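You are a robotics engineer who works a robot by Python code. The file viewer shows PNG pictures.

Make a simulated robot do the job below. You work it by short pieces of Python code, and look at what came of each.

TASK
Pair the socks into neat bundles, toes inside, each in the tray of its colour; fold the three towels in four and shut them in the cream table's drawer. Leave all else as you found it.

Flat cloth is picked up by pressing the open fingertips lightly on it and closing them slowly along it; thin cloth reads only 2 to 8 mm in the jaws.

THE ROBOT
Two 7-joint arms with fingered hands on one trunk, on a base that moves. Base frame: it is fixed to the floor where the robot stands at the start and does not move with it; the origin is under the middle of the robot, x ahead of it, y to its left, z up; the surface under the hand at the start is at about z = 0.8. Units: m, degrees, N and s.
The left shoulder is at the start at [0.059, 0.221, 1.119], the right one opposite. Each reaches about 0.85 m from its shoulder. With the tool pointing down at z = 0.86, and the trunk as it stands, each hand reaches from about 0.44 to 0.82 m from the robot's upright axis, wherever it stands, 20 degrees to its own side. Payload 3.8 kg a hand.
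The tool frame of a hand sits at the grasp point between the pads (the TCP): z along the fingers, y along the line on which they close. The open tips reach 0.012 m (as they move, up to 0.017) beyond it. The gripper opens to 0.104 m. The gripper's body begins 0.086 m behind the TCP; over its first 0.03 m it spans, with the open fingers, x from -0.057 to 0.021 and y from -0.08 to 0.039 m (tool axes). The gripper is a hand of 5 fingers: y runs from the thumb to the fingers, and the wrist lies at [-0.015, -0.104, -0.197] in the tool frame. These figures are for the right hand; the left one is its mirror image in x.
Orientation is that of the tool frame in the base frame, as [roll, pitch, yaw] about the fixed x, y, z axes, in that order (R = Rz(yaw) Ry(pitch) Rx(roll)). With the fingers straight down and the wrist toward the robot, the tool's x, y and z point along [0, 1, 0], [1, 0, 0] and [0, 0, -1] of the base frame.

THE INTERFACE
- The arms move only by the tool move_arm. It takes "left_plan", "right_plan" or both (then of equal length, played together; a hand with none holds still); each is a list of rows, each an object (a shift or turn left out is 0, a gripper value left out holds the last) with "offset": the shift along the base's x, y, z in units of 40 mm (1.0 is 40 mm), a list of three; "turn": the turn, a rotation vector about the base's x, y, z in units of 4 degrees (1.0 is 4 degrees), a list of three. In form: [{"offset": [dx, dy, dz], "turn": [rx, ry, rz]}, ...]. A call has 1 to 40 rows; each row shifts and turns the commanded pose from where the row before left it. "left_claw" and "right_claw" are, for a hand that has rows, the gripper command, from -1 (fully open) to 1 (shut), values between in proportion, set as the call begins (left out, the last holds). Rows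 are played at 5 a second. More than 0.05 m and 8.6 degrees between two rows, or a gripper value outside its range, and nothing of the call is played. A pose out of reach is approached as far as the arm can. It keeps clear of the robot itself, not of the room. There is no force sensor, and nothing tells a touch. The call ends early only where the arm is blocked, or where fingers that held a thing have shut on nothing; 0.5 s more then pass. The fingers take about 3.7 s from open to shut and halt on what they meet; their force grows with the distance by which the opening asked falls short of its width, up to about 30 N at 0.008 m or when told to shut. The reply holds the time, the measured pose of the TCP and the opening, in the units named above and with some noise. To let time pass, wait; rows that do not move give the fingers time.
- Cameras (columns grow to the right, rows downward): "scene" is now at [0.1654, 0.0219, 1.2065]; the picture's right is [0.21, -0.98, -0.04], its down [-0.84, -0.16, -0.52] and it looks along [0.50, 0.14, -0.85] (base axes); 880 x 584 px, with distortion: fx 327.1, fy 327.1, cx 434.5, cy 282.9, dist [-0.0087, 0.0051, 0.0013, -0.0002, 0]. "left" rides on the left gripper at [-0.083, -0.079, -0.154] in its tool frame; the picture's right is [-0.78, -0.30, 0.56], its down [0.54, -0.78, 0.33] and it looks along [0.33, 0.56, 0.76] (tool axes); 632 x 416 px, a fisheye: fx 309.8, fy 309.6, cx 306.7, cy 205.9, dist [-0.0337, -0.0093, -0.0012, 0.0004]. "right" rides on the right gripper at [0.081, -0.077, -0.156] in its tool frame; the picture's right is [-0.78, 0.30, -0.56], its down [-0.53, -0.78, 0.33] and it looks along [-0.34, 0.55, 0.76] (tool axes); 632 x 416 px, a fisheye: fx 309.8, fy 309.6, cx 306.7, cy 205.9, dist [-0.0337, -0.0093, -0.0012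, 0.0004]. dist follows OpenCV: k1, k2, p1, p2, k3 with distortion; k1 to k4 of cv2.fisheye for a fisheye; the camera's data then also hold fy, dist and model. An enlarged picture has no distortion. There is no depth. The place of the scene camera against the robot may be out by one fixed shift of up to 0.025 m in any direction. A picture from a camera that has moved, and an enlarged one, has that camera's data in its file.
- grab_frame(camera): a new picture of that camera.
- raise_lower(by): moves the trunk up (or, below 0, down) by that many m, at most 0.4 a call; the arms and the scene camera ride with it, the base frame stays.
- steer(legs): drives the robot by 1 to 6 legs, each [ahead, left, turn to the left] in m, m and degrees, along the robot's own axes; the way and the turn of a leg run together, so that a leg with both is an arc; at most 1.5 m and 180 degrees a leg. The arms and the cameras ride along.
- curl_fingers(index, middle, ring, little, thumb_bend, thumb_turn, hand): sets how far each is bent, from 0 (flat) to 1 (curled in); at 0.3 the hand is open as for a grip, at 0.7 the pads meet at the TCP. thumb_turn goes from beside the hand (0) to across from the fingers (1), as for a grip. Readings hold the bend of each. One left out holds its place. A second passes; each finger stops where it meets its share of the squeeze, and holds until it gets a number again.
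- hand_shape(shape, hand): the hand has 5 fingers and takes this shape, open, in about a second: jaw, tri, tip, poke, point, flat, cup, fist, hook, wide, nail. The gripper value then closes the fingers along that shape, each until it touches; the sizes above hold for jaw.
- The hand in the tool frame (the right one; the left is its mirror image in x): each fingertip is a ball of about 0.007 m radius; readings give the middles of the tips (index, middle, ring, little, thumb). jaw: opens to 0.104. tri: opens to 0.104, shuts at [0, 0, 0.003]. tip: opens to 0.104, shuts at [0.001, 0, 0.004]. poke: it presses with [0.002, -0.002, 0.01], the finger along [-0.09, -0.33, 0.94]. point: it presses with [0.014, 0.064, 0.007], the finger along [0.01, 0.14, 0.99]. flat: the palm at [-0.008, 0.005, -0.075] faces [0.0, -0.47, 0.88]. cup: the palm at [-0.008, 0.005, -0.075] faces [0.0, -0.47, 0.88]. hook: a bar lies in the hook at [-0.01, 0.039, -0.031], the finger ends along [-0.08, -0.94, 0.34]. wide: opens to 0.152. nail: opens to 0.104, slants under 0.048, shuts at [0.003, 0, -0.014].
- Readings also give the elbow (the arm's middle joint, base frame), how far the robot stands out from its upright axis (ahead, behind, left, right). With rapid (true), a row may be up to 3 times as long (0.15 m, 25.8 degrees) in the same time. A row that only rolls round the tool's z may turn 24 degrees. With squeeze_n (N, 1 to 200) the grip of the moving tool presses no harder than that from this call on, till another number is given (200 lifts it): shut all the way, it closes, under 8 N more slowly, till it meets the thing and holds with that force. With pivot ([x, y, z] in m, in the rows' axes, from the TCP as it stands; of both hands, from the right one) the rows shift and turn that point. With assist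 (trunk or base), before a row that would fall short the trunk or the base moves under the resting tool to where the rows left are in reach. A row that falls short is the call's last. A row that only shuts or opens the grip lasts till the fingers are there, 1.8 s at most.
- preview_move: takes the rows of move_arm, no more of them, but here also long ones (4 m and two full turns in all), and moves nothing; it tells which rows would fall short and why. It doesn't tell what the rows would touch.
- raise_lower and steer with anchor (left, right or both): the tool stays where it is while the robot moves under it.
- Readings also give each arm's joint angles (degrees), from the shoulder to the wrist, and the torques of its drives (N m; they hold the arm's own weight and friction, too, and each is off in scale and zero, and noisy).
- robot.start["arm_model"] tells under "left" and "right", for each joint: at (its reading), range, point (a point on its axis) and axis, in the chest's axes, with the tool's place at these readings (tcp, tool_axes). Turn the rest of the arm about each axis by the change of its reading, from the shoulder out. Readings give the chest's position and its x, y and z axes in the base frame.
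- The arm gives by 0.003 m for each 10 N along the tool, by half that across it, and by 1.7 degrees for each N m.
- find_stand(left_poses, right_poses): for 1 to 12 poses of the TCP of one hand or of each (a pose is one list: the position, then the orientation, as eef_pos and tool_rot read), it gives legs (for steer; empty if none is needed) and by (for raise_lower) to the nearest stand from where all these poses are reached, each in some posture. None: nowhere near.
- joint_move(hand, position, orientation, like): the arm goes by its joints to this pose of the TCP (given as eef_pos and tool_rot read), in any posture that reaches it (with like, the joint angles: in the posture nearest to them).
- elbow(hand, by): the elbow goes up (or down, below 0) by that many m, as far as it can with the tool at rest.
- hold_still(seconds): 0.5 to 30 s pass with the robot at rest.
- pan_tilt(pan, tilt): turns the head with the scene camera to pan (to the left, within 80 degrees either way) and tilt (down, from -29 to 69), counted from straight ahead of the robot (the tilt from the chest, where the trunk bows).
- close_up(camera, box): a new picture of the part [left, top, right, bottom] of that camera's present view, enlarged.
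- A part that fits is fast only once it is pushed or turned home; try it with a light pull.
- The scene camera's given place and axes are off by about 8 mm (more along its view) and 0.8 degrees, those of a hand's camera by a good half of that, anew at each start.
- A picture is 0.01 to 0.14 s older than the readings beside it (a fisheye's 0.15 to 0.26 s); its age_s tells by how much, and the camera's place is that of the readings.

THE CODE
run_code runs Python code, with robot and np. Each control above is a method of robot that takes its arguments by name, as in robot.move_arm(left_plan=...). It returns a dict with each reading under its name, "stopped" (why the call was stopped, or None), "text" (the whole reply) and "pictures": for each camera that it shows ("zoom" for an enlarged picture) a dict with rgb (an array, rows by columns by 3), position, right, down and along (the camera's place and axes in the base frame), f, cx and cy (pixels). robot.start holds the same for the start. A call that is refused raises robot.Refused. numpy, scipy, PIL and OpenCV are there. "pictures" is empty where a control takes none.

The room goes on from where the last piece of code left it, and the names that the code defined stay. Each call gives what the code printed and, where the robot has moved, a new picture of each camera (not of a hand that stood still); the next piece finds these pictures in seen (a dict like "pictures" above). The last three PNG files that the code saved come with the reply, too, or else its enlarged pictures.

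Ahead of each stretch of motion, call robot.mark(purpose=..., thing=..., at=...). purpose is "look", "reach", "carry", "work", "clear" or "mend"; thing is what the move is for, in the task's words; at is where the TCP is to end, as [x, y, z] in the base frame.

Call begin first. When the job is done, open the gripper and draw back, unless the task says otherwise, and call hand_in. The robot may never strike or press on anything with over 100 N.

Request:
begin()

```text
The code runs in /workdir/runs/start0.
t: 0.0
left_eef_pos: [0.469, 0.3852, 0.8367]
left_tool_rot: [-179.7, 0.3, 89.6]
left_gripper_width: 0.1038
left_shape: jaw
left_bend: [0.3, 0.3, 0.3, 0.3, 0.3, 0.97]
left_fingertips: [[-0.0057, 0.0583, 0.0031], [0.0109, 0.0585, 0.0035], [0.0281, 0.0603, 0.0001], [0.0427, 0.0563, -0.0192], [0.0, -0.0585, 0.0018]]
left_joint angles: [0.3, 48.7, 16.8, 119.4, 47.2, -75.5, 11.8]
left_joint torques: [6.8, 10.15, 5.77, 4.95, 0.05, 0.63, 0.09]
left_elbow: [0.056, 0.4461, 0.9311]
right_eef_pos: [0.589, -0.0983, 0.9093]
right_tool_rot: [179.5, -0.3, 90.1]
right_gripper_width: 0.1038
right_shape: jaw
right_bend: [0.3, 0.3, 0.3, 0.3, 0.3, 0.97]
right_fingertips: [[0.0066, 0.0579, 0.0033], [-0.0111, 0.059, 0.0044], [-0.0277, 0.0584, 0.0001], [-0.0432, 0.0568, -0.0183], [0.0003, -0.0592, 0.0022]]
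right_joint angles: [52.6, 17.0, -32.0, 102.1, 17.5, -97.0, 34.3]
right_joint torques: [16.22, -0.28, 4.56, 6.8, -0.63, 0.5, -0.13]
right_elbow: [0.27, -0.2918, 0.927]
trunk travel left (down, up): [-0.2, 0.257]
robot x, y, heading: [-0.0001, -0.0031, -0.1]
stands out: [0.66, 0.32, 0.52, 0.36]
chest position: [0.0202, 0.0001, 1.1256]
chest axes: [[0.985, 0.0, -0.1728], [0.0, 1.0, -0.0001], [0.1728, 0.0001, 0.985]]
head pan, tilt: [12.4, 48.9]
at 0 s; pictures: scene, right, left
```

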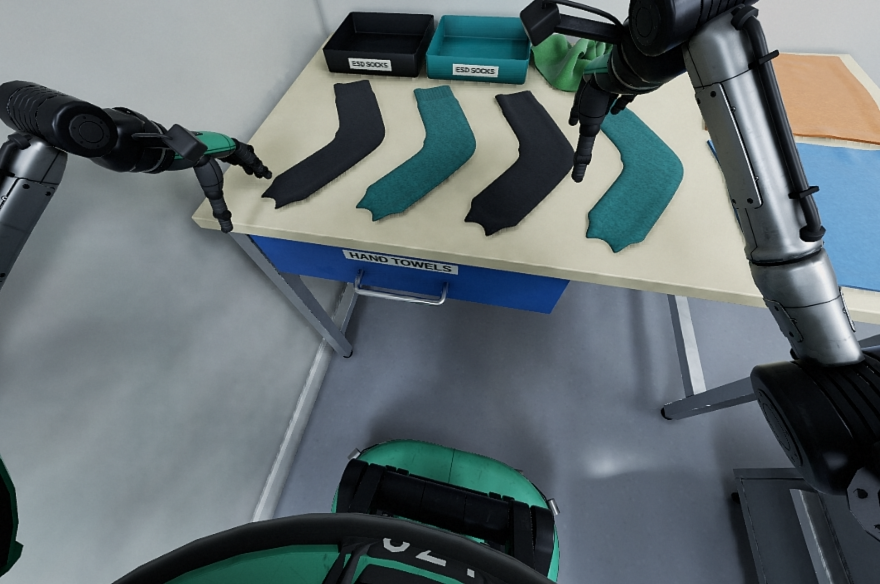

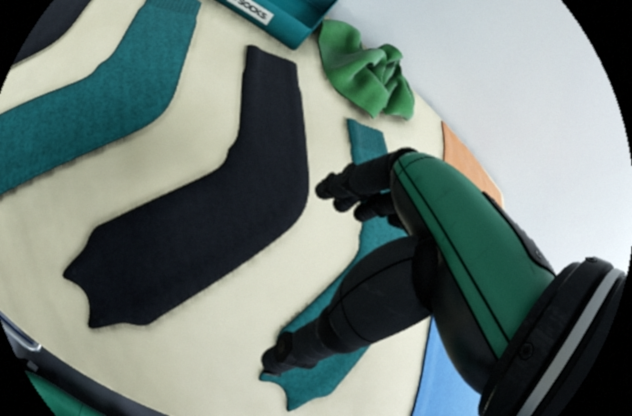

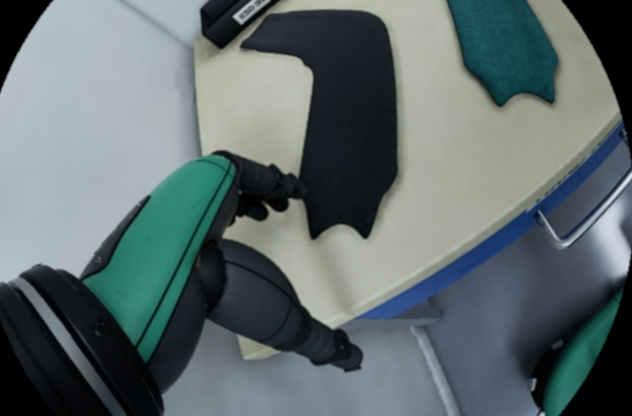

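```python
import json
print(robot.start.keys())
print(robot.start['text'])
print(json.dumps(robot.start['arm_model'],default=lambda o:o.tolist())[:3000])
p=robot.start['pictures']['scene']
print({k:v for k,v in p.items() if k!='rgb'})
r=robot.close_up(camera='scene',box=[230,0,530,260])
r=robot.close_up(camera='scene',box=[440,0,740,260])
r=robot.close_up(camera='scene',box=[230,200,580,340])
print(r['text'])
print({k:v for k,v in r['pictures']['zoom'].items() if k!='rgb'}, r['pictures']['zoom']['rgb'].shape)
```

```text
dict_keys(['stopped', 'text', 't', 'left_eef_pos', 'left_tool_rot', 'left_gripper_width', 'left_shape', 'left_bend', 'left_fingertips', 'left_joint angles', 'left_joint torques', 'left_elbow', 'right_eef_pos', 'right_tool_rot', 'right_gripper_width', 'right_shape', 'right_bend', 'right_fingertips', 'right_joint angles', 'right_joint torques', 'right_elbow', 'trunk travel left (down, up)', 'robot x, y, heading', 'stands out', 'chest position', 'chest axes', 'head pan, tilt', 'pictures', 'arm_model'])
t: 0.0
left_eef_pos: [0.469, 0.3852, 0.8367]
left_tool_rot: [-179.7, 0.3, 89.6]
left_gripper_width: 0.1038
left_shape: jaw
left_bend: [0.3, 0.3, 0.3, 0.3, 0.3, 0.97]
left_fingertips: [[-0.0057, 0.0583, 0.0031], [0.0109, 0.0585, 0.0035], [0.0281, 0.0603, 0.0001], [0.0427, 0.0563, -0.0192], [0.0, -0.0585, 0.0018]]
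left_joint angles: [0.3, 48.7, 16.8, 119.4, 47.2, -75.5, 11.8]
left_joint torques: [6.8, 10.15, 5.77, 4.95, 0.05, 0.63, 0.09]
left_elbow: [0.056, 0.4461, 0.9311]
right_eef_pos: [0.589, -0.0983, 0.9093]
right_tool_rot: [179.5, -0.3, 90.1]
right_gripper_width: 0.1038
right_shape: jaw
right_bend: [0.3, 0.3, 0.3, 0.3, 0.3, 0.97]
right_fingertips: [[0.0066, 0.0579, 0.0033], [-0.0111, 0.059, 0.0044], [-0.0277, 0.0584, 0.0001], [-0.0432, 0.0568, -0.0183], [0.0003, -0.0592, 0.0022]]
right_joint angles: [52.6, 17.0, -32.0, 102.1, 17.5, -97.0, 34.3]
right_joint torques: [16.22, -0.28, 4.56, 6.8, -0.63, 0.5, -0.13]
right_elbow: [0.27, -0.2918, 0.927]
trunk travel left (down, up): [-0.2, 0.257]
robot x, y, heading: [-0.0001, -0.0031, -0.1]
stands out: [0.66, 0.32, 0.52, 0.36]
chest position: [0.0202, 0.0001, 1.1256]
chest axes: [[0.985, 0.0, -0.1728], [0.0, 1.0, -0.0001], [0.1728, 0.0001, 0.985]]
head pan, tilt: [12.4, 48.9]
{"left": {"at": [0.35, 48.7, 16.76, 119.37, 47.21, -75.52, 11.78], "range": [[-66.0, 170.0], [-23.0, 147.0], [-147.0, 147.0], [2.0, 144.0], [-164.0, 164.0], [-115.0, 115.0], [-172.0, 172.0]], "point": [[0.0397, 0.152, 0.0002], [0.0397, 0.221, 0.0002], [0.04, 0.2868, -0.0576], [0.0692, 0.446, -0.1859], [0.1704, 0.4469, -0.1453], [0.3558, 0.4017, -0.0299], [0.3957, 0.4013, -0.0676]], "axis": [[0.0, -1.0, -0.0001], [1.0, 0.0, 0.0063], [-0.0042, -0.7513, 0.6599], [0.2929, -0.6319, -0.7176], [-0.8312, 0.2027, -0.5177], [-0.1479, -0.9782, -0.1455], [-0.7268, 0.0077, 0.6868]], "slides": [false, false, false, false, false, false, false], "tcp": [0.4916, 0.3851, -0.2068], "tool_axes": [[0.0078, 1.0, -0.0029], [0.9859, -0.0072, 0.1672], [0.1671, -0.0042, -0.9859]]}, "right": {"at": [52.64, 17.02, -32.01, 102.06, 17.52, -96.95, 34.27], "range": [[-66.0, 170.0], [-23.0, 147.0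], [-147.0, 147.0], [2.0, 144.0], [-164.0, 164.0], [-115.0, 115.0], [-172.0, 172.0]], "point": [[0.0397, -0.1522, 0.0002], [0.0397, -0.2212, 0.0002], [0.1063, -0.2468, -0.0506], [0.2805, -0.2917, -0.1521], [0.3553, -0.2386, -0.093], [0.4589, -0.1144, 0.0605], [0.4994, -0.1142, 0.0233]], "axis": [[0.0, -1.0, -0.0001], [-0.6067, 0.0001, -0.7949], [0.7601, -0.2927, -0.5801], [0.1243, -0.8109, 0.5719], [0.4649, 0.5567, 0.6884], [0.3824, -0.8276, 0.411], [0.7363, 0.0043, -0.6766]], "slides": [false, false, false, false, false, false, false], "tcp": [0.5973, -0.0984, -0.1145], "tool_axes": [[-0.0017, 1.0, 0.0045], [0.9835, 0.0009, 0.1809], [0.1809, 0.0047, -0.9835]]}}
{'position': array([0.1654, 0.0219, 1.2065]), 'right': array([ 0.2122, -0.9765, -0.0371]), 'down': array([-0.8386, -0.1625, -0.5199]), 'along': array([ 0.5017,  0.1415, -0.8534]), 'f': 327.1, 'cx': 434.5, 'cy': 282.9, 'fy': 327.1, 'dist': array([-0.0087,  0.0051,  0.0013, -0.0002,  0.    ]), 'model': 'radial', 'age_s': 0.039}
2.51 times; it has an f, cx and cy of its own
{'position': array([0.1654, 0.0219, 1.2065]), 'right': array([ 0.2122, -0.9765, -0.0371]), 'down': array([-0.8386, -0.1625, -0.5199]), 'along': array([ 0.5017,  0.1415, -0.8534]), 'f': 819.8, 'cx': 514.1, 'cy': 323.0, 'age_s': 0.039} (580, 880, 3)
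at 0 s; pictures: 002_zoom.png, 003_zoom.png, 004_zoom.png
```

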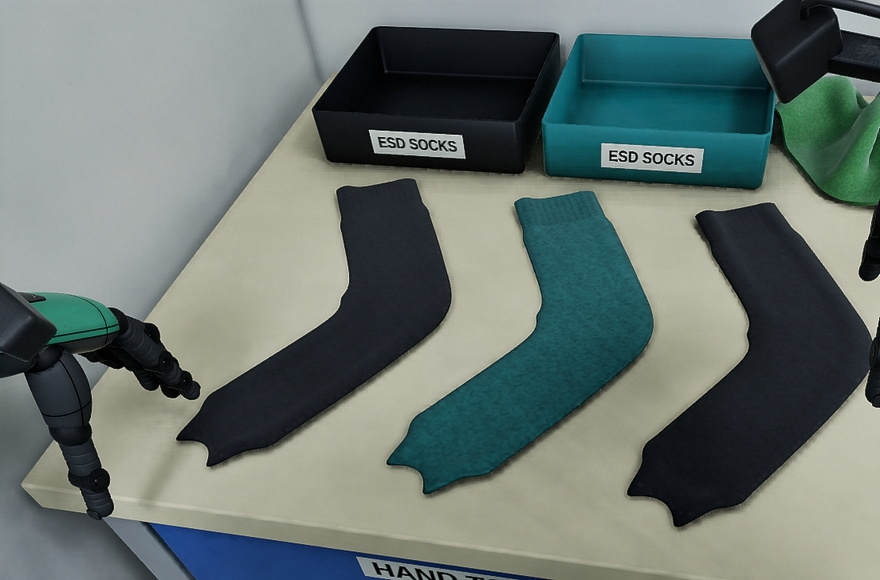

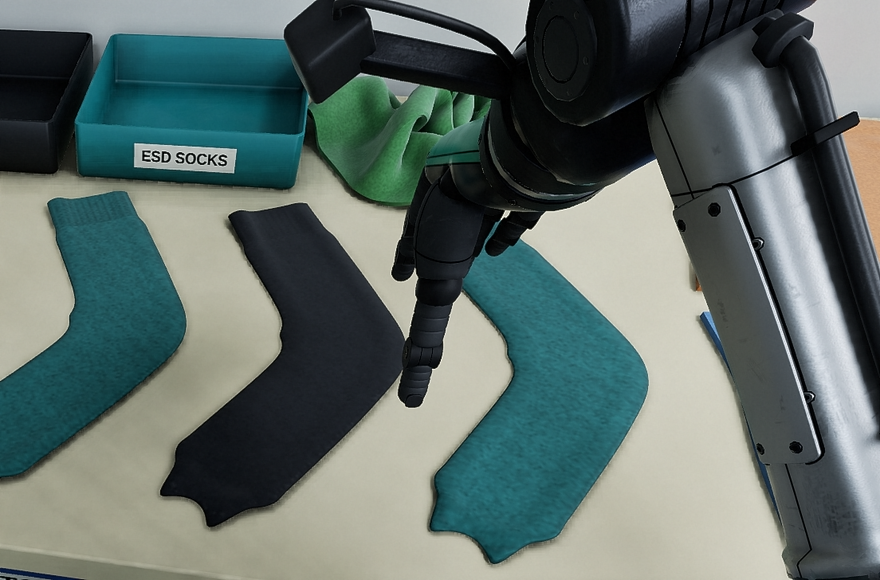

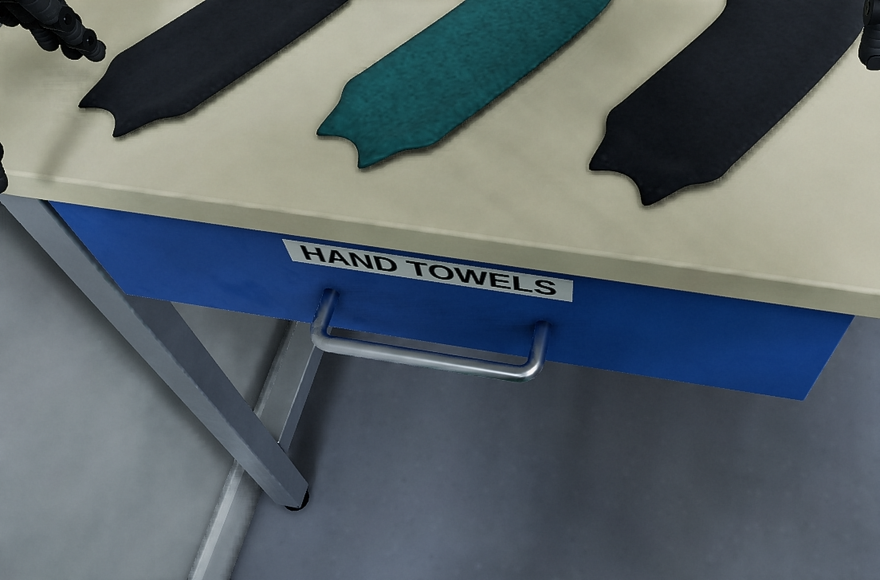

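```python
import cv2, math, time
from PIL import Image, ImageDraw
from scipy.spatial.transform import Rotation as Rot
np.set_printoptions(precision=4,suppress=True,linewidth=160)
def ray(p,u,v):
    f=p['f']; fy=p.get('fy',f)
    K=np.array([[f,0,p['cx']],[0,fy,p['cy']],[0,0,1.]])
    pt=np.array([[[u,v]]],float)
    if p.get('dist') is not None and p.get('model')=='radial':
        x,y=cv2.undistortPoints(pt,K,np.array(p['dist'],float))[0,0]
    elif p.get('dist') is not None:
        xd=(u-p['cx'])/f; yd=(v-p['cy'])/fy
        rd=math.hypot(xd,yd); k=p['dist']; th=rd
        for _ in range(20):
            th=rd/(1+k[0]*th**2+k[1]*th**4+k[2]*th**6+k[3]*th**8)
        s=math.sin(th)/rd if rd>1e-9 else 1
        d=np.array(p['right'])*xd*s+np.array(p['down'])*yd*s+np.array(p['along'])*math.cos(th)
        return d/np.linalg.norm(d)
    else:
        x=(u-p['cx'])/f; y=(v-p['cy'])/fy
    d=np.array(p['right'])*x+np.array(p['down'])*y+np.array(p['along'])
    return d/np.linalg.norm(d)
def hit(p,u,v,z=0.8):
    d=ray(p,u,v); o=np.array(p['position']); return o+d*(z-o[2])/d[2]
def proj(p,P):
    P=np.atleast_2d(np.array(P,float))-np.array(p['position'])
    X=P@np.array(p['right']);Y=P@np.array(p['down']);Z=P@np.array(p['along'])
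    f=p['f']; fy=p.get('fy',f)
    if p.get('dist') is not None and p.get('model')!='radial':
        r=np.hypot(X,Y); th=np.arctan2(r,Z); k=p['dist']
        td=th*(1+k[0]*th**2+k[1]*th**4+k[2]*th**6+k[3]*th**8)
        s=td/np.maximum(r,1e-9); x=X*s;y=Y*s
        x=np.where(th>1.45,1e4,x)
    else:
        Zs=np.where(Z>1e-3,Z,1e-3)
        x=X/Zs;y=Y/Zs
        if p.get('dist') is not None:
            k1,k2,p1,p2,k3=p['dist']; r2=x*x+y*y; c=1+k1*r2+k2*r2**2+k3*r2**3
            x,y=x*c+2*p1*x*y+p2*(r2+2*x*x), y*c+p1*(r2+2*y*y)+2*p2*x*y
    return np.stack([x*f+p['cx'],y*fy+p['cy']],-1)
def tri(obs):
    A=np.zeros((3,3));b=np.zeros(3)
    for p,u,v in obs:
        d=ray(p,u,v);M=np.eye(3)-np.outer(d,d);A+=M;b+=M@np.array(p['position'])
    X=np.linalg.solve(A,b)
    return X,[float(np.linalg.norm(np.cross(X-np.array(p['position']),ray(p,u,v)))) for p,u,v in obs]
def ortho(p,xr,yr,z=0.8,res=0.001,name=None,grid=0.05,gain=1.0,gamma=1.0):
    xs=np.arange(xr[1],xr[0],-res); ys=np.arange(yr[1],yr[0],-res)
    YY,XX=np.meshgrid(ys,xs)
    P=np.stack([XX.ravel(),YY.ravel(),np.full(XX.size,z)],-1)
    uv=proj(p,P).astype(np.float32).reshape(XX.shape+(2,))
    im=cv2.remap(p['rgb'],uv[...,0],uv[...,1],cv2.INTER_CUBIC)
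    if gamma!=1.0 or gain!=1.0: im=np.clip(255*gain*(im/255.)**gamma,0,255).astype(np.uint8)
    if name:
        I=Image.fromarray(im);D=ImageDraw.Draw(I,'RGBA')
        for x in np.arange(math.ceil(xr[0]/grid)*grid,xr[1],grid):
            r=(xr[1]-x)/res; D.line([(0,r),(len(ys),r)],fill=(255,0,0,70)); D.text((2,r-11),'%.2f'%x,fill=(255,0,0,255))
        for y in np.arange(math.ceil(yr[0]/grid)*grid,yr[1],grid):
            c=(yr[1]-y)/res; D.line([(c,0),(c,len(xs))],fill=(255,0,0,70)); D.text((c+2,2),'%.2f'%y,fill=(255,0,0,255))
        I.save(name)
    return im
S0=robot.start['pictures']
robot.mark(purpose='look',thing='towels',at=robot.start['right_eef_pos'])
r=robot.pan_tilt(pan=-45,tilt=40)
print(r['text'])
```

```text
t: 1.7
left_eef_pos: [0.469, 0.3852, 0.8367]
left_tool_rot: [-179.7, 0.3, 89.6]
left_gripper_width: 0.1038
left_shape: jaw
left_bend: [0.3, 0.3, 0.3, 0.3, 0.3, 0.97]
left_fingertips: [[-0.0057, 0.0583, 0.0031], [0.0109, 0.0585, 0.0035], [0.0281, 0.0603, 0.0001], [0.0427, 0.0563, -0.0192], [0.0, -0.0585, 0.0018]]
left_joint angles: [0.3, 48.7, 16.8, 119.4, 47.2, -75.5, 11.8]
left_joint torques: [6.8, 9.94, 5.8, 4.89, 0.07, 0.61, 0.1]
left_elbow: [0.056, 0.4461, 0.9311]
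right_eef_pos: [0.589, -0.0983, 0.9093]
right_tool_rot: [179.5, -0.3, 90.1]
right_gripper_width: 0.1038
right_shape: jaw
right_bend: [0.3, 0.3, 0.3, 0.3, 0.3, 0.97]
right_fingertips: [[0.0066, 0.0579, 0.0033], [-0.0111, 0.059, 0.0044], [-0.0277, 0.0584, 0.0001], [-0.0432, 0.0568, -0.0183], [0.0003, -0.0592, 0.0022]]
right_joint angles: [52.6, 17.0, -32.0, 102.1, 17.5, -96.9, 34.3]
right_joint torques: [16.22, -0.44, 4.51, 6.73, -0.62, 0.51, -0.13]
right_elbow: [0.27, -0.2918, 0.927]
trunk travel left (down, up): [-0.2, 0.257]
robot x, y, heading: [-0.0001, -0.0031, -0.1]
stands out: [0.66, 0.32, 0.52, 0.36]
chest position: [0.0202, 0.0001, 1.1256]
chest axes: [[0.985, 0.0, -0.1728], [0.0, 1.0, -0.0001], [0.1728, 0.0001, 0.985]]
head pan, tilt: [-45.0, 39.9]
at 2 s; pictures: scene
```

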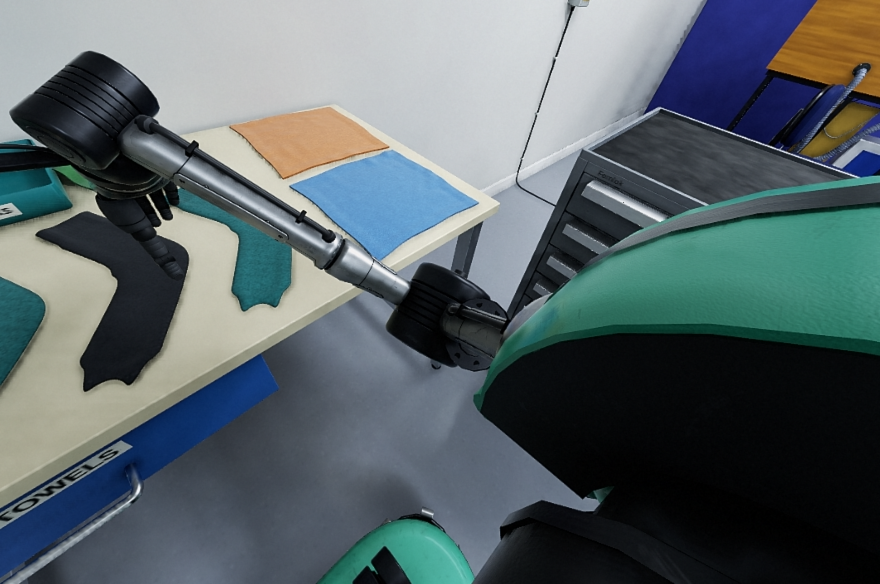

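```python
S1=seen['scene']
print({k:v for k,v in S1.items() if k!='rgb'})
ortho(S0['scene'],(0.35,1.15),(-0.5,0.55),name='o0.png');
ortho(S1,(0.35,1.15),(-0.9,0.2),name='o1.png');
ortho(S0['right'],(0.35,1.15),(-0.5,0.55),name='o2.png');
for n,(u,v) in dict(cab_tl=(582,150),cab_far=(660,108),cab_r=(870,180)).items():
    print(n,[hit(S1,u,v,z) for z in (0.7,0.8,0.9)])
```

```text
{'position': array([ 0.149 , -0.0793,  1.2265]), 'right': array([-0.6969, -0.7067,  0.1223]), 'down': array([-0.5791,  0.4539, -0.6772]), 'along': array([ 0.4231, -0.5427, -0.7256]), 'f': 327.1, 'cx': 434.5, 'cy': 282.9, 'fy': 327.1, 'dist': array([-0.0087,  0.0051,  0.0013, -0.0002,  0.    ]), 'model': 'radial', 'age_s': 0.038}
cab_tl [array([ 0.6091, -1.4807,  0.7   ]), array([ 0.5217, -1.2145,  0.8   ]), array([ 0.4343, -0.9484,  0.9   ])]
cab_far [array([ 0.6293, -2.5147,  0.7   ]), array([ 0.5381, -2.0522,  0.8   ]), array([ 0.4469, -1.5896,  0.9   ])]
cab_r [array([-0.3368, -2.5407,  0.7   ]), array([-0.2446, -2.0732,  0.8   ]), array([-0.1523, -1.6057,  0.9   ])]
at 2 s; pictures: o0.png, o1.png, o2.png
```

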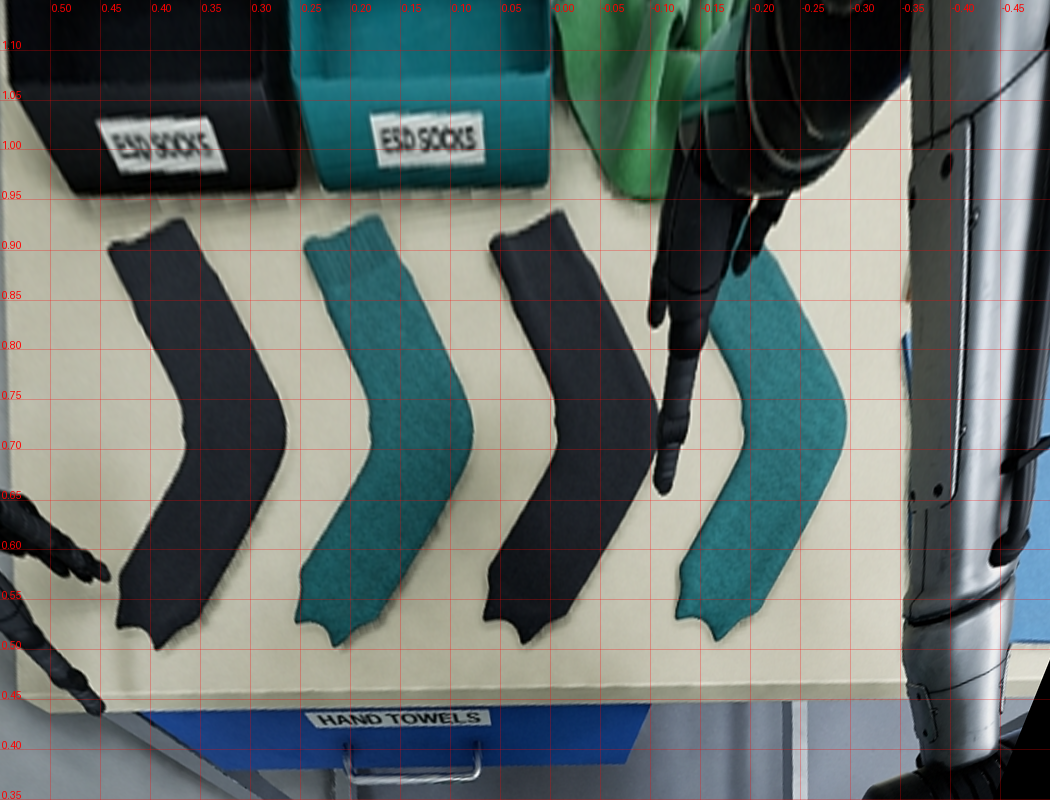

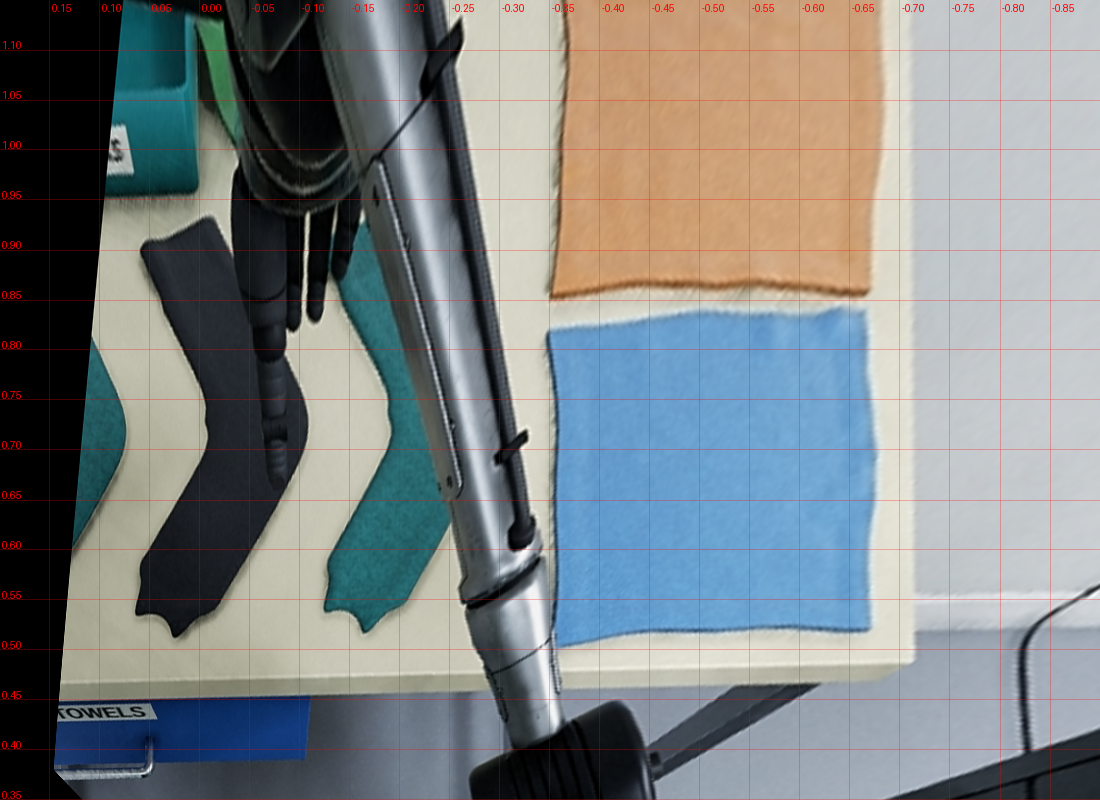

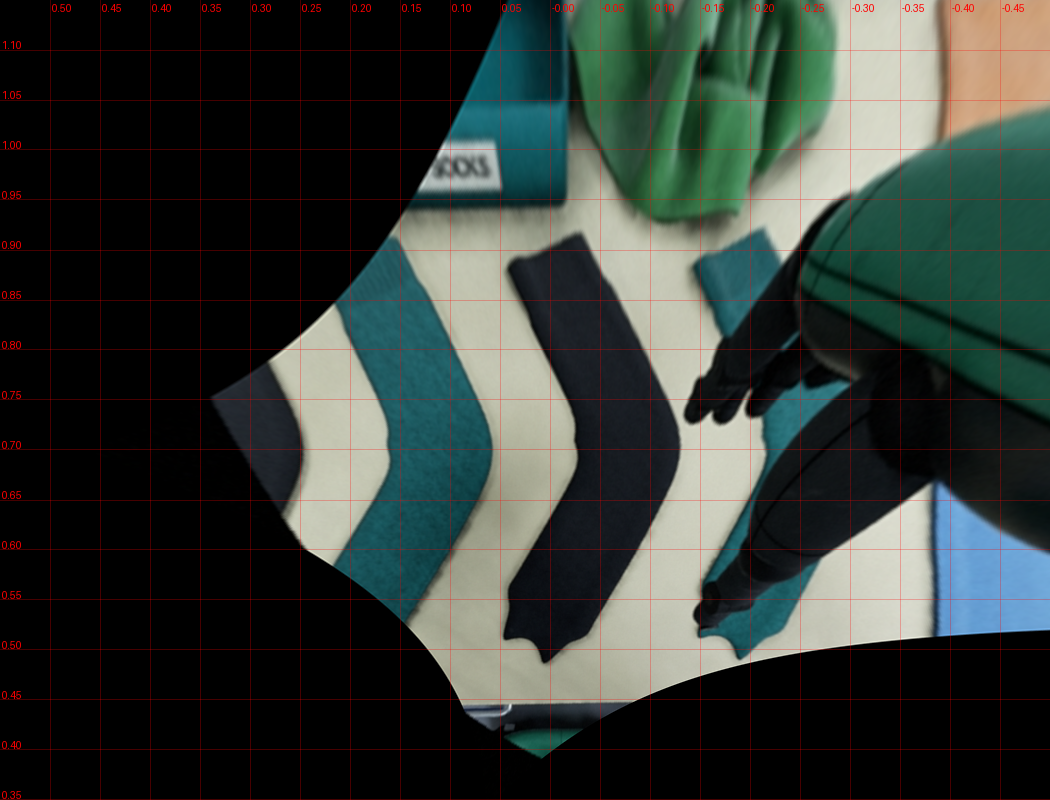

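```python
import os
print(os.listdir('.'))
I=Image.open('002_zoom.png'); print(I.info)
ortho(S0['left'],(0.35,1.15),(-0.5,0.55),name='o2.png');
for n,(u,v) in dict(wall1=(272,520),wall2=(335,350),leg_l=(347,355),leg_r=(667,415),base_front=(440,445),base_l=(350,455),base_r=(555,505)).items():
    print(n,[hit(S0['scene'],u,v,z) for z in (0.0,0.2,0.3)])
z1=robot.close_up(camera='scene',box=[0,150,330,420])['pictures']['zoom']
z2=robot.close_up(camera='scene',box=[210,80,520,290])['pictures']['zoom']
Image.fromarray(z1['rgb']).save('z1.png');Image.fromarray(z2['rgb']).save('z2.png')
```

```text
['now.json', '.link', '.new', '.mark', 'o0.png', '.shown', 'o1.png', 'printed.txt', 'o2.png', 'pics']
Traceback (most recent call last):
  File "code4", line 3, in <module>
    I=Image.open('002_zoom.png'); print(I.info)
FileNotFoundError: [Errno 2] No such file or directory: '002_zoom.png'
at 2 s; pictures: none, as the robot has not moved
```

```python
print(os.listdir('pics'))
ortho(S0['left'],(0.35,1.15),(-0.5,0.55),name='o2.png');
for n,(u,v) in dict(wall1=(272,520),wall2=(335,350),leg_l=(347,355),leg_r=(667,415),base_front=(440,445),base_l=(350,455),base_r=(555,505)).items():
    print(n,[hit(S0['scene'],u,v,z) for z in (0.0,0.2,0.3)])
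z1=robot.close_up(camera='scene',box=[0,150,330,420])['pictures']['zoom']
z2=robot.close_up(camera='scene',box=[210,80,520,290])['pictures']['zoom']
Image.fromarray(z1['rgb']).save('z1.png');Image.fromarray(z2['rgb']).save('z2.png')
```

```text
['001_scene.png', '001_right.png', '004_zoom.png', '000_scene.png', '003_zoom.json', '000_left.json', '006_scene.png', '001_right.json', '000_left.png', '006_left.json', '002_zoom.json', '000_scene.json', '006_left.png', '000_right.png', '001_left.png', '006_scene.json', '001_left.json', '006_right.json', '004_zoom.json', '006_right.png', '003_zoom.png', '002_zoom.png', '001_scene.json', '000_right.json']
wall1 [array([-0.0455,  0.5291,  0.    ]), array([-0.0105,  0.445 ,  0.2   ]), array([0.0069, 0.403 , 0.3   ])]
wall2 [array([0.5026, 0.5374, 0.    ]), array([0.4467, 0.4519, 0.2   ]), array([0.4188, 0.4092, 0.3   ])]
leg_l [array([0.493, 0.484, 0.   ]), array([0.4387, 0.4074, 0.2   ]), array([0.4116, 0.3691, 0.3   ])]
leg_r [array([ 0.5131, -0.6648,  0.    ]), array([ 0.4555, -0.5509,  0.2   ]), array([ 0.4266, -0.494 ,  0.3   ])]
base_front [array([0.2628, 0.0702, 0.    ]), array([0.2466, 0.0622, 0.2   ]), array([0.2386, 0.0582, 0.3   ])]
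base_l [array([0.1714, 0.3549, 0.    ]), array([0.1704, 0.2997, 0.2   ]), array([0.1699, 0.2721, 0.3   ])]
base_r [array([ 0.1756, -0.3038,  0.    ]), array([ 0.1739, -0.2498,  0.2   ]), array([ 0.173 , -0.2228,  0.3   ])]
at 2 s; pictures: o2.png, z1.png, z2.png
```

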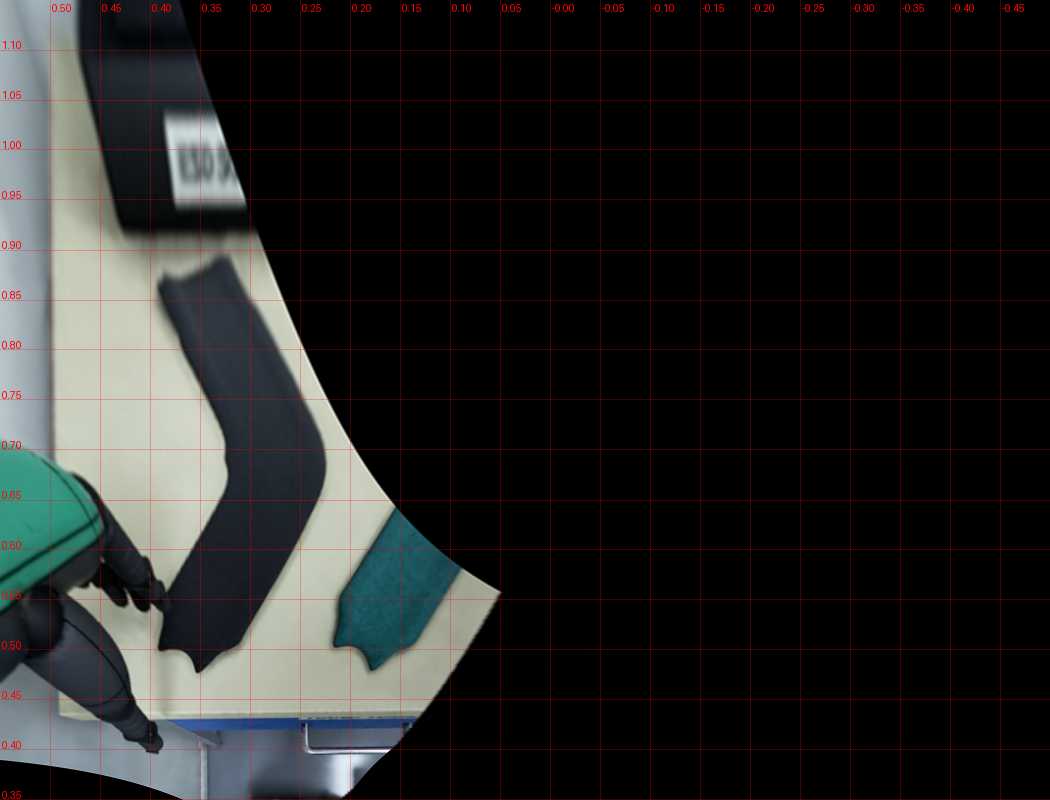

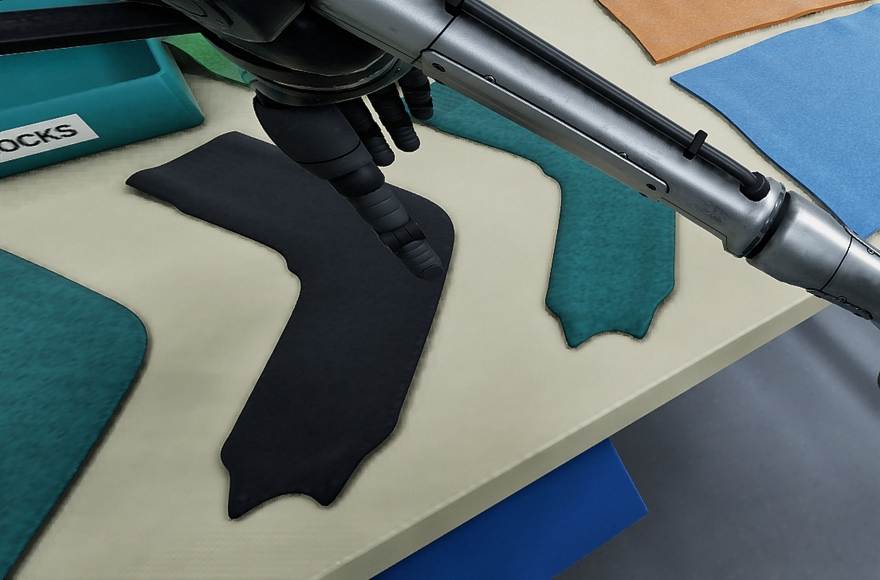

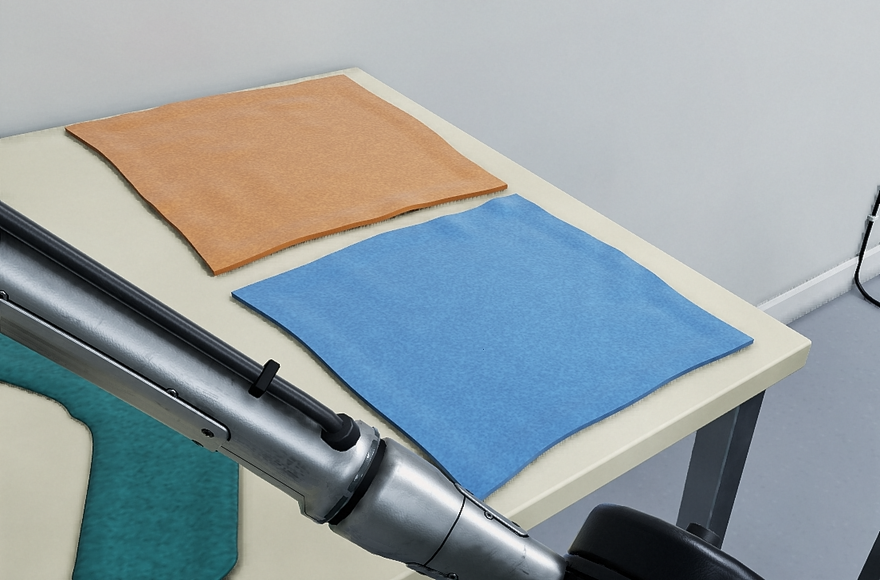

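```python
def loadpic(n):
    d=json.load(open('pics/%s.json'%n)); d['rgb']=np.array(Image.open('pics/%s.png'%n).convert('RGB')); return d
Z2=loadpic('002_zoom');Z3=loadpic('003_zoom');Z4=loadpic('004_zoom')
print({k:v for k,v in Z2.items() if k!='rgb'})
zr=robot.close_up(camera='right',box=[200,130,440,416])['pictures']['zoom']
zl=robot.close_up(camera='left',box=[200,130,440,416])['pictures']['zoom']
def Rm(rot): return Rot.from_euler('xyz',rot,degrees=True).as_matrix()
def tips(r,h): return np.array(r[h+'_eef_pos'])+np.array(r[h+'_fingertips'])@Rm(r[h+'_tool_rot']).T
def overlay(p,pts,name,gamma=0.6,rad=0.007):
    I=Image.fromarray((255*(p['rgb']/255.)**gamma).astype(np.uint8));D=ImageDraw.Draw(I)
    for P in pts:
        u,v=proj(p,P)[0]; rr=p['f']*rad/np.linalg.norm(P-np.array(p['position']))
        D.ellipse([u-rr,v-rr,u+rr,v+rr],outline=(255,0,0))
    if name: I.save(name)
    return I
overlay(zr,tips(robot.start,'right'),'a.png');overlay(zl,tips(robot.start,'left'),'b.png');
print(proj(zr,tips(robot.start,'right')),proj(zl,tips(robot.start,'left')))
ia=overlay(Z3,tips(robot.start,'right'),None).crop((330,200,530,440)).resize((500,600));ib=overlay(Z2,tips(robot.start,'left'),None).crop((30,330,230,570)).resize((500,600));ic=overlay(z1,tips(robot.start,'right'),None).crop((300,80,500,320)).resize((500,600))
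W=Image.new('RGB',(1500,600));W.paste(ia,(0,0));W.paste(ib,(500,0));W.paste(ic,(1000,0));W.save('c.png')
```

```text
{'position': [0.1654, 0.0219, 1.2065], 'right': [0.2122, -0.9765, -0.0371], 'down': [-0.8386, -0.1625, -0.5199], 'along': [0.5017, 0.1415, -0.8534], 'f': 724.3, 'cx': 561.0, 'cy': 631.0, 'age_s': 0.039}
[[305.217  114.2816]
 [335.7208 136.0572]
 [370.089  154.3276]
 [426.4928 162.9665]
 [217.0691 419.3448]] [[249.438  111.7337]
 [220.4803 133.3804]
 [185.2817 148.9771]
 [129.298  160.3206]
 [336.7341 415.2652]]
at 2 s; pictures: a.png, b.png, c.png
```

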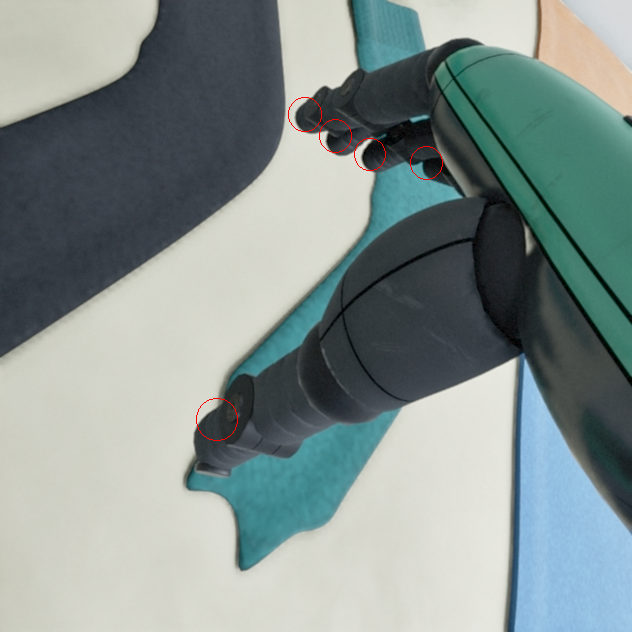

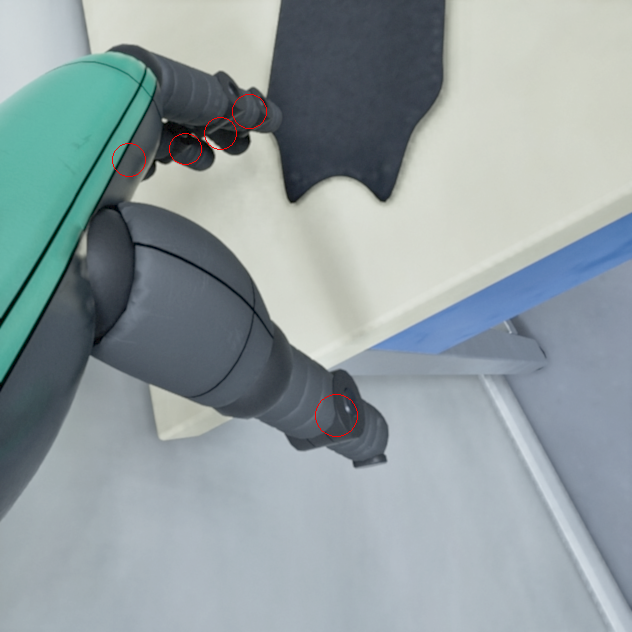

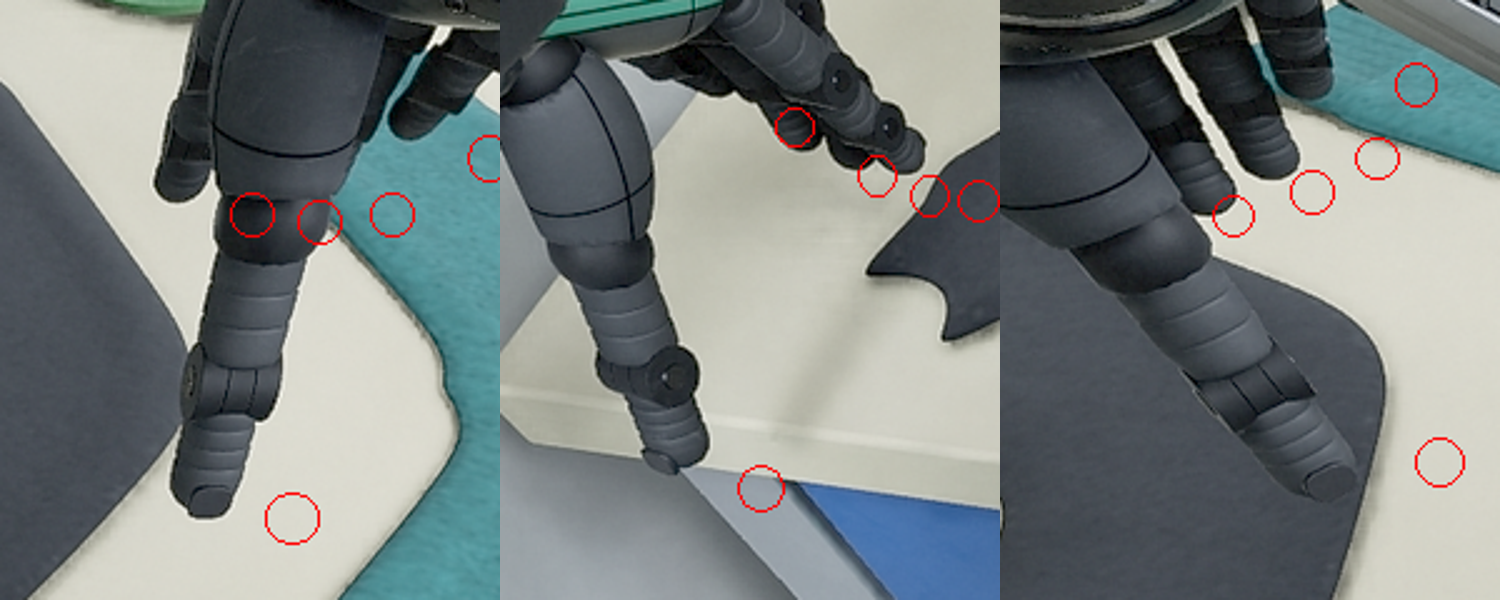

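```python
from scipy.optimize import least_squares
def o2px(p,c,r,x1=1.15,y1=0.55): return tuple(proj(p,[x1-r/1000,y1-c/1000,0.8])[0])
OBS=[] # (cam, pic, name, u, v, sigma_px)
sc=S0['scene']
for n,(c,r) in dict(AcL=(108,246),AcR=(181,219),AtL=(117,626),AtR=(157,649),BcL=(304,238),BcR=(378,215),BtL=(296,620),BtR=(335,646),CcL=(490,238),CcR=(561,210),CtL=(484,619),CtR=(524,643),DtL=(676,617),DtR=(717,640)).items(): OBS.append(('scene',sc,n)+o2px(sc,c,r)+(1.0,))
for n,(c,r) in dict(CcL=(508,263),CcR=(582,233),CtL=(504,638),CtR=(544,662),DcL=(693,262),DcR=(764,228),DtL=(699,635),DtR=(739,659)).items(): OBS.append(('right',S0['right'],n)+o2px(S0['right'],c,r)+(1.0,))
for n,(c,r) in dict(AcL=(158,282),AcR=(227,256),AtL=(159,649),AtR=(198,672),BtL=(334,645),BtR=(372,670)).items(): OBS.append(('left',S0['left'],n)+o2px(S0['left'],c,r)+(1.0,))
for n,(u,v) in dict(CcL=(127,182),CcR=(236,131),CtL=(231,518),CtR=(327,505),DtL=(571,347),DtR=(643,337)).items(): OBS.append(('scene',z1,n,u,v,2.0))
tr=tips(robot.start,'right');tl=tips(robot.start,'left')
FOBS=[('scene',Z3,tr[0],402,271.2),('scene',Z3,tr[4],412,394),('scene',Z3,tr[3],496,247),('scene',Z2,tl[0],190.8,390.8),('scene',Z2,tl[4],101.2,506.8),('scene',z1,tr[0],383.2,155.2),('scene',z1,tr[1],408,141.2),('scene',z1,tr[4],428.8,268),('scene',z1,tr[2],423.2,110),
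 ('right',zr,tr[0],307,115),('right',zr,tr[4],213,438),('left',zl,tl[0],265,118),('left',zl,tl[4],368,438)]
def corr(p,cam,C=None):
    C=CAL if C is None else C
    q=dict(p);Rc=np.stack([p['right'],p['down'],p['along']],1)
    t,w=C[cam][:3],C[cam][3:6]
    pos=np.array(p['position'])+Rc@t
    if cam=='scene': pos=pos+C['shift']
    R2=Rc@Rot.from_rotvec(w).as_matrix()
    q['position']=pos;q['right'],q['down'],q['along']=R2[:,0],R2[:,1],R2[:,2]
    return q
names=sorted(set(o[2] for o in OBS))
def unpack(x): return dict(scene=x[0:6],left=x[6:12],right=x[12:18],shift=x[18:21],z=x[21],hl=x[22:25],hr=x[25:28])
def resid(x):
    C=unpack(x);P={n:np.array([x[28+2*i],x[29+2*i],C['z']]) for i,n in enumerate(names)}
    R=[]
    for cam,p,n,u,v,s in OBS:
        off=C['hl'] if cam=='left' else C['hr'] if cam=='right' else 0
        R+=list((proj(corr(p,cam,C),P[n]-off)[0]-[u,v])/s)
    for cam,p,X,u,v in FOBS:
        off=0 if cam!='scene' else (C['hl'] if X[1]>0.2 else C['hr'])
        R+=list((proj(corr(p,cam,C),X+off)[0]-[u,v])/(3 if cam=='scene' else 5))
    R+=list(C['scene'][:3]/0.006)+list(C['scene'][3:]/0.009)+list(C['shift']/0.015)
    for h in('left','right'): R+=list(C[h][:3]/0.0035)+list(C[h][3:]/0.006)
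    R+=list(C['hl']/0.002)+list(C['hr']/0.002)+[(C['z']-0.803)/0.02]
    return np.array(R)
x0=np.zeros(28+2*len(names));x0[21]=0.8
for i,n in enumerate(names):
    o=[o for o in OBS if o[2]==n][0];x0[28+2*i:30+2*i]=hit(o[1],o[3],o[4])[:2]
sol=least_squares(resid,x0);CAL=unpack(sol.x);print(CAL);print(np.round(sol.fun,1))
cov=np.linalg.inv(sol.jac.T@sol.jac);print('sd z',cov[21,21]**.5)
for i,n in enumerate(names):print(n,sol.x[28+2*i:30+2*i])
```

```text
{'scene': array([ 0.0086,  0.004 , -0.0031, -0.0036, -0.01  , -0.0058]), 'left': array([-0.0069, -0.0046,  0.0027, -0.0049, -0.0033, -0.008 ]), 'right': array([-0.0015, -0.0016,  0.0036,  0.0006, -0.0108, -0.0018]), 'shift': array([ 0.0072, -0.0152, -0.0113]), 'z': np.float64(0.8113435386889799), 'hl': array([ 0.0003, -0.0006,  0.0017]), 'hr': array([-0.0004,  0.0008, -0.0016])}
[ 1.4  0.4  0.7  0.2 -0.1 -0.4 -0.4 -0.3 -0.   0.  -0.   0.  -0.6 -0.1 -0.6 -0.3 -1.2  1.6  0.2  1.1 -0.9 -0.4 -1.3 -0.4 -0.5 -0.8 -0.8 -0.5 -0.4  0.3 -0.3
 -0.1  0.   0.4 -0.3  0.2  0.   0.  -0.   0.  -1.4 -0.2 -0.4 -0.2 -0.6  0.8 -0.3  0.5  0.1  0.1  0.2 -0.   0.2 -0.3  0.3 -0.3  0.1 -2.2 -0.2 -1.  -0.  -0.6
  0.5 -0.7  1.9 -1.2  1.3 -0.2  1.7 -0.4  1.8 -0.5  2.2 -0.3  0.5  0.8 -0.6  0.3 -6.6  1.1 -3.8  2.7  4.6 -2.4  0.1  8.5  1.6  0.6  2.6 -1.3  0.6  0.4 -1.5
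 -1.   1.4  0.7 -0.5 -0.4 -1.1 -0.6  0.5 -1.  -0.8 -2.  -1.3  0.8 -0.8 -0.5 -1.3 -0.4 -0.5  1.   0.1 -1.8 -0.3  0.2 -0.3  0.9 -0.2  0.4 -0.8  0.4]
sd z 0.002205739551995041
AcL [0.8585 0.3982]
AcR [0.8842 0.3311]
AtL [0.5039 0.3922]
AtR [0.4822 0.3542]
BcL [0.8674 0.2169]
BcR [0.8889 0.1474]
BtL [0.5097 0.2228]
BtR [0.4858 0.1857]
CcL [0.8613 0.0436]
CcR [ 0.8896 -0.0249]
CtL [0.5122 0.0457]
CtR [0.4898 0.0082]
DcL [ 0.8626 -0.1286]
DcR [ 0.8935 -0.1938]
DtL [ 0.516  -0.1357]
DtR [ 0.4941 -0.174 ]
at 2 s; pictures: none, as the robot has not moved
```

```python
FOBS[5]=('scene',z1,tr[1],383.2,155.2);FOBS[6]=('scene',z1,tr[2],408,141.2);FOBS[8]=('scene',z1,tr[3],423.2,110)
sol=least_squares(resid,x0);CAL=unpack(sol.x);print(CAL);print(np.round(sol.fun,1))
cov=np.linalg.inv(sol.jac.T@sol.jac);print('sd z',cov[21,21]**.5)
for i,n in enumerate(names):print(n,sol.x[28+2*i:30+2*i])
zt=CAL['z']
ortho(corr(S0['scene'],'scene'),(0.35,1.2),(-0.5,0.55),z=zt,name='o0.png');
ortho(corr(S1,'scene'),(0.35,1.2),(-0.9,0.2),z=zt,name='o1.png');
ortho(corr(S0['right'],'right'),(0.35,1.2),(-0.5,0.55),z=zt,name='o2.png');
```

```text
{'scene': array([ 0.0108, -0.0025,  0.002 , -0.0099, -0.0039,  0.0012]), 'left': array([-0.0071, -0.004 ,  0.0042, -0.0033, -0.0021, -0.0034]), 'right': array([-0.0003, -0.0017,  0.0061, -0.0032, -0.0011,  0.0015]), 'shift': array([-0.004 , -0.0136, -0.0043]), 'z': np.float64(0.807034267039322), 'hl': array([0.0015, 0.0005, 0.0015]), 'hr': array([-0.0014, -0.0002, -0.0015])}
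[ 0.8  0.1  0.2 -0.1  0.1 -0.1  0.   0.1  0.   0.   0.   0.  -0.4  0.2 -0.3  0.1 -0.3  1.   1.1  0.5  0.1 -0.3 -0.3 -0.3  0.2 -0.5 -0.1 -0.1  0.1  0.4  0.1
  0.3  0.  -0.  -0.   0.1 -0.   0.  -0.   0.  -0.8 -0.1  0.3 -0.1 -0.2  0.6  0.1  0.3 -0.   0.1 -0.  -0.   0.  -0.2  0.1 -0.2 -0.3 -1.  -0.9 -0.1  0.1  0.2
  0.2 -0.   0.7 -0.4  0.   0.5 -0.3 -0.3 -0.  -0.5 -0.3 -0.2  0.1  0.7 -0.2  0.2 -0.3  0.3  0.4  0.3 -0.  -0.2  0.3  0.6  0.1  0.2  0.8 -0.7  0.5  0.2 -1.
 -0.6  1.8 -0.4  0.3 -1.1 -0.4  0.1 -0.3 -0.9 -0.3 -2.  -1.2  1.2 -0.6 -0.4 -0.6 -0.1 -0.5  1.7 -0.5 -0.2  0.2  0.7  0.2  0.8 -0.7 -0.1 -0.7  0.2]
sd z 0.002215952012133244
AcL [0.8665 0.3988]
AcR [0.8922 0.3307]
AtL [0.5076 0.3954]
AtR [0.4853 0.357 ]
BcL [0.8736 0.2137]
BcR [0.895  0.1431]
BtL [0.5125 0.2234]
BtR [0.4881 0.186 ]
CcL [0.8696 0.0367]
CcR [ 0.8979 -0.0334]
CtL [0.5147 0.0421]
CtR [0.4916 0.0041]
DcL [ 0.8706 -0.1382]
DcR [ 0.9025 -0.2055]
DtL [ 0.5169 -0.1427]
DtR [ 0.4942 -0.1818]
at 2 s; pictures: o0.png, o1.png, o2.png
```

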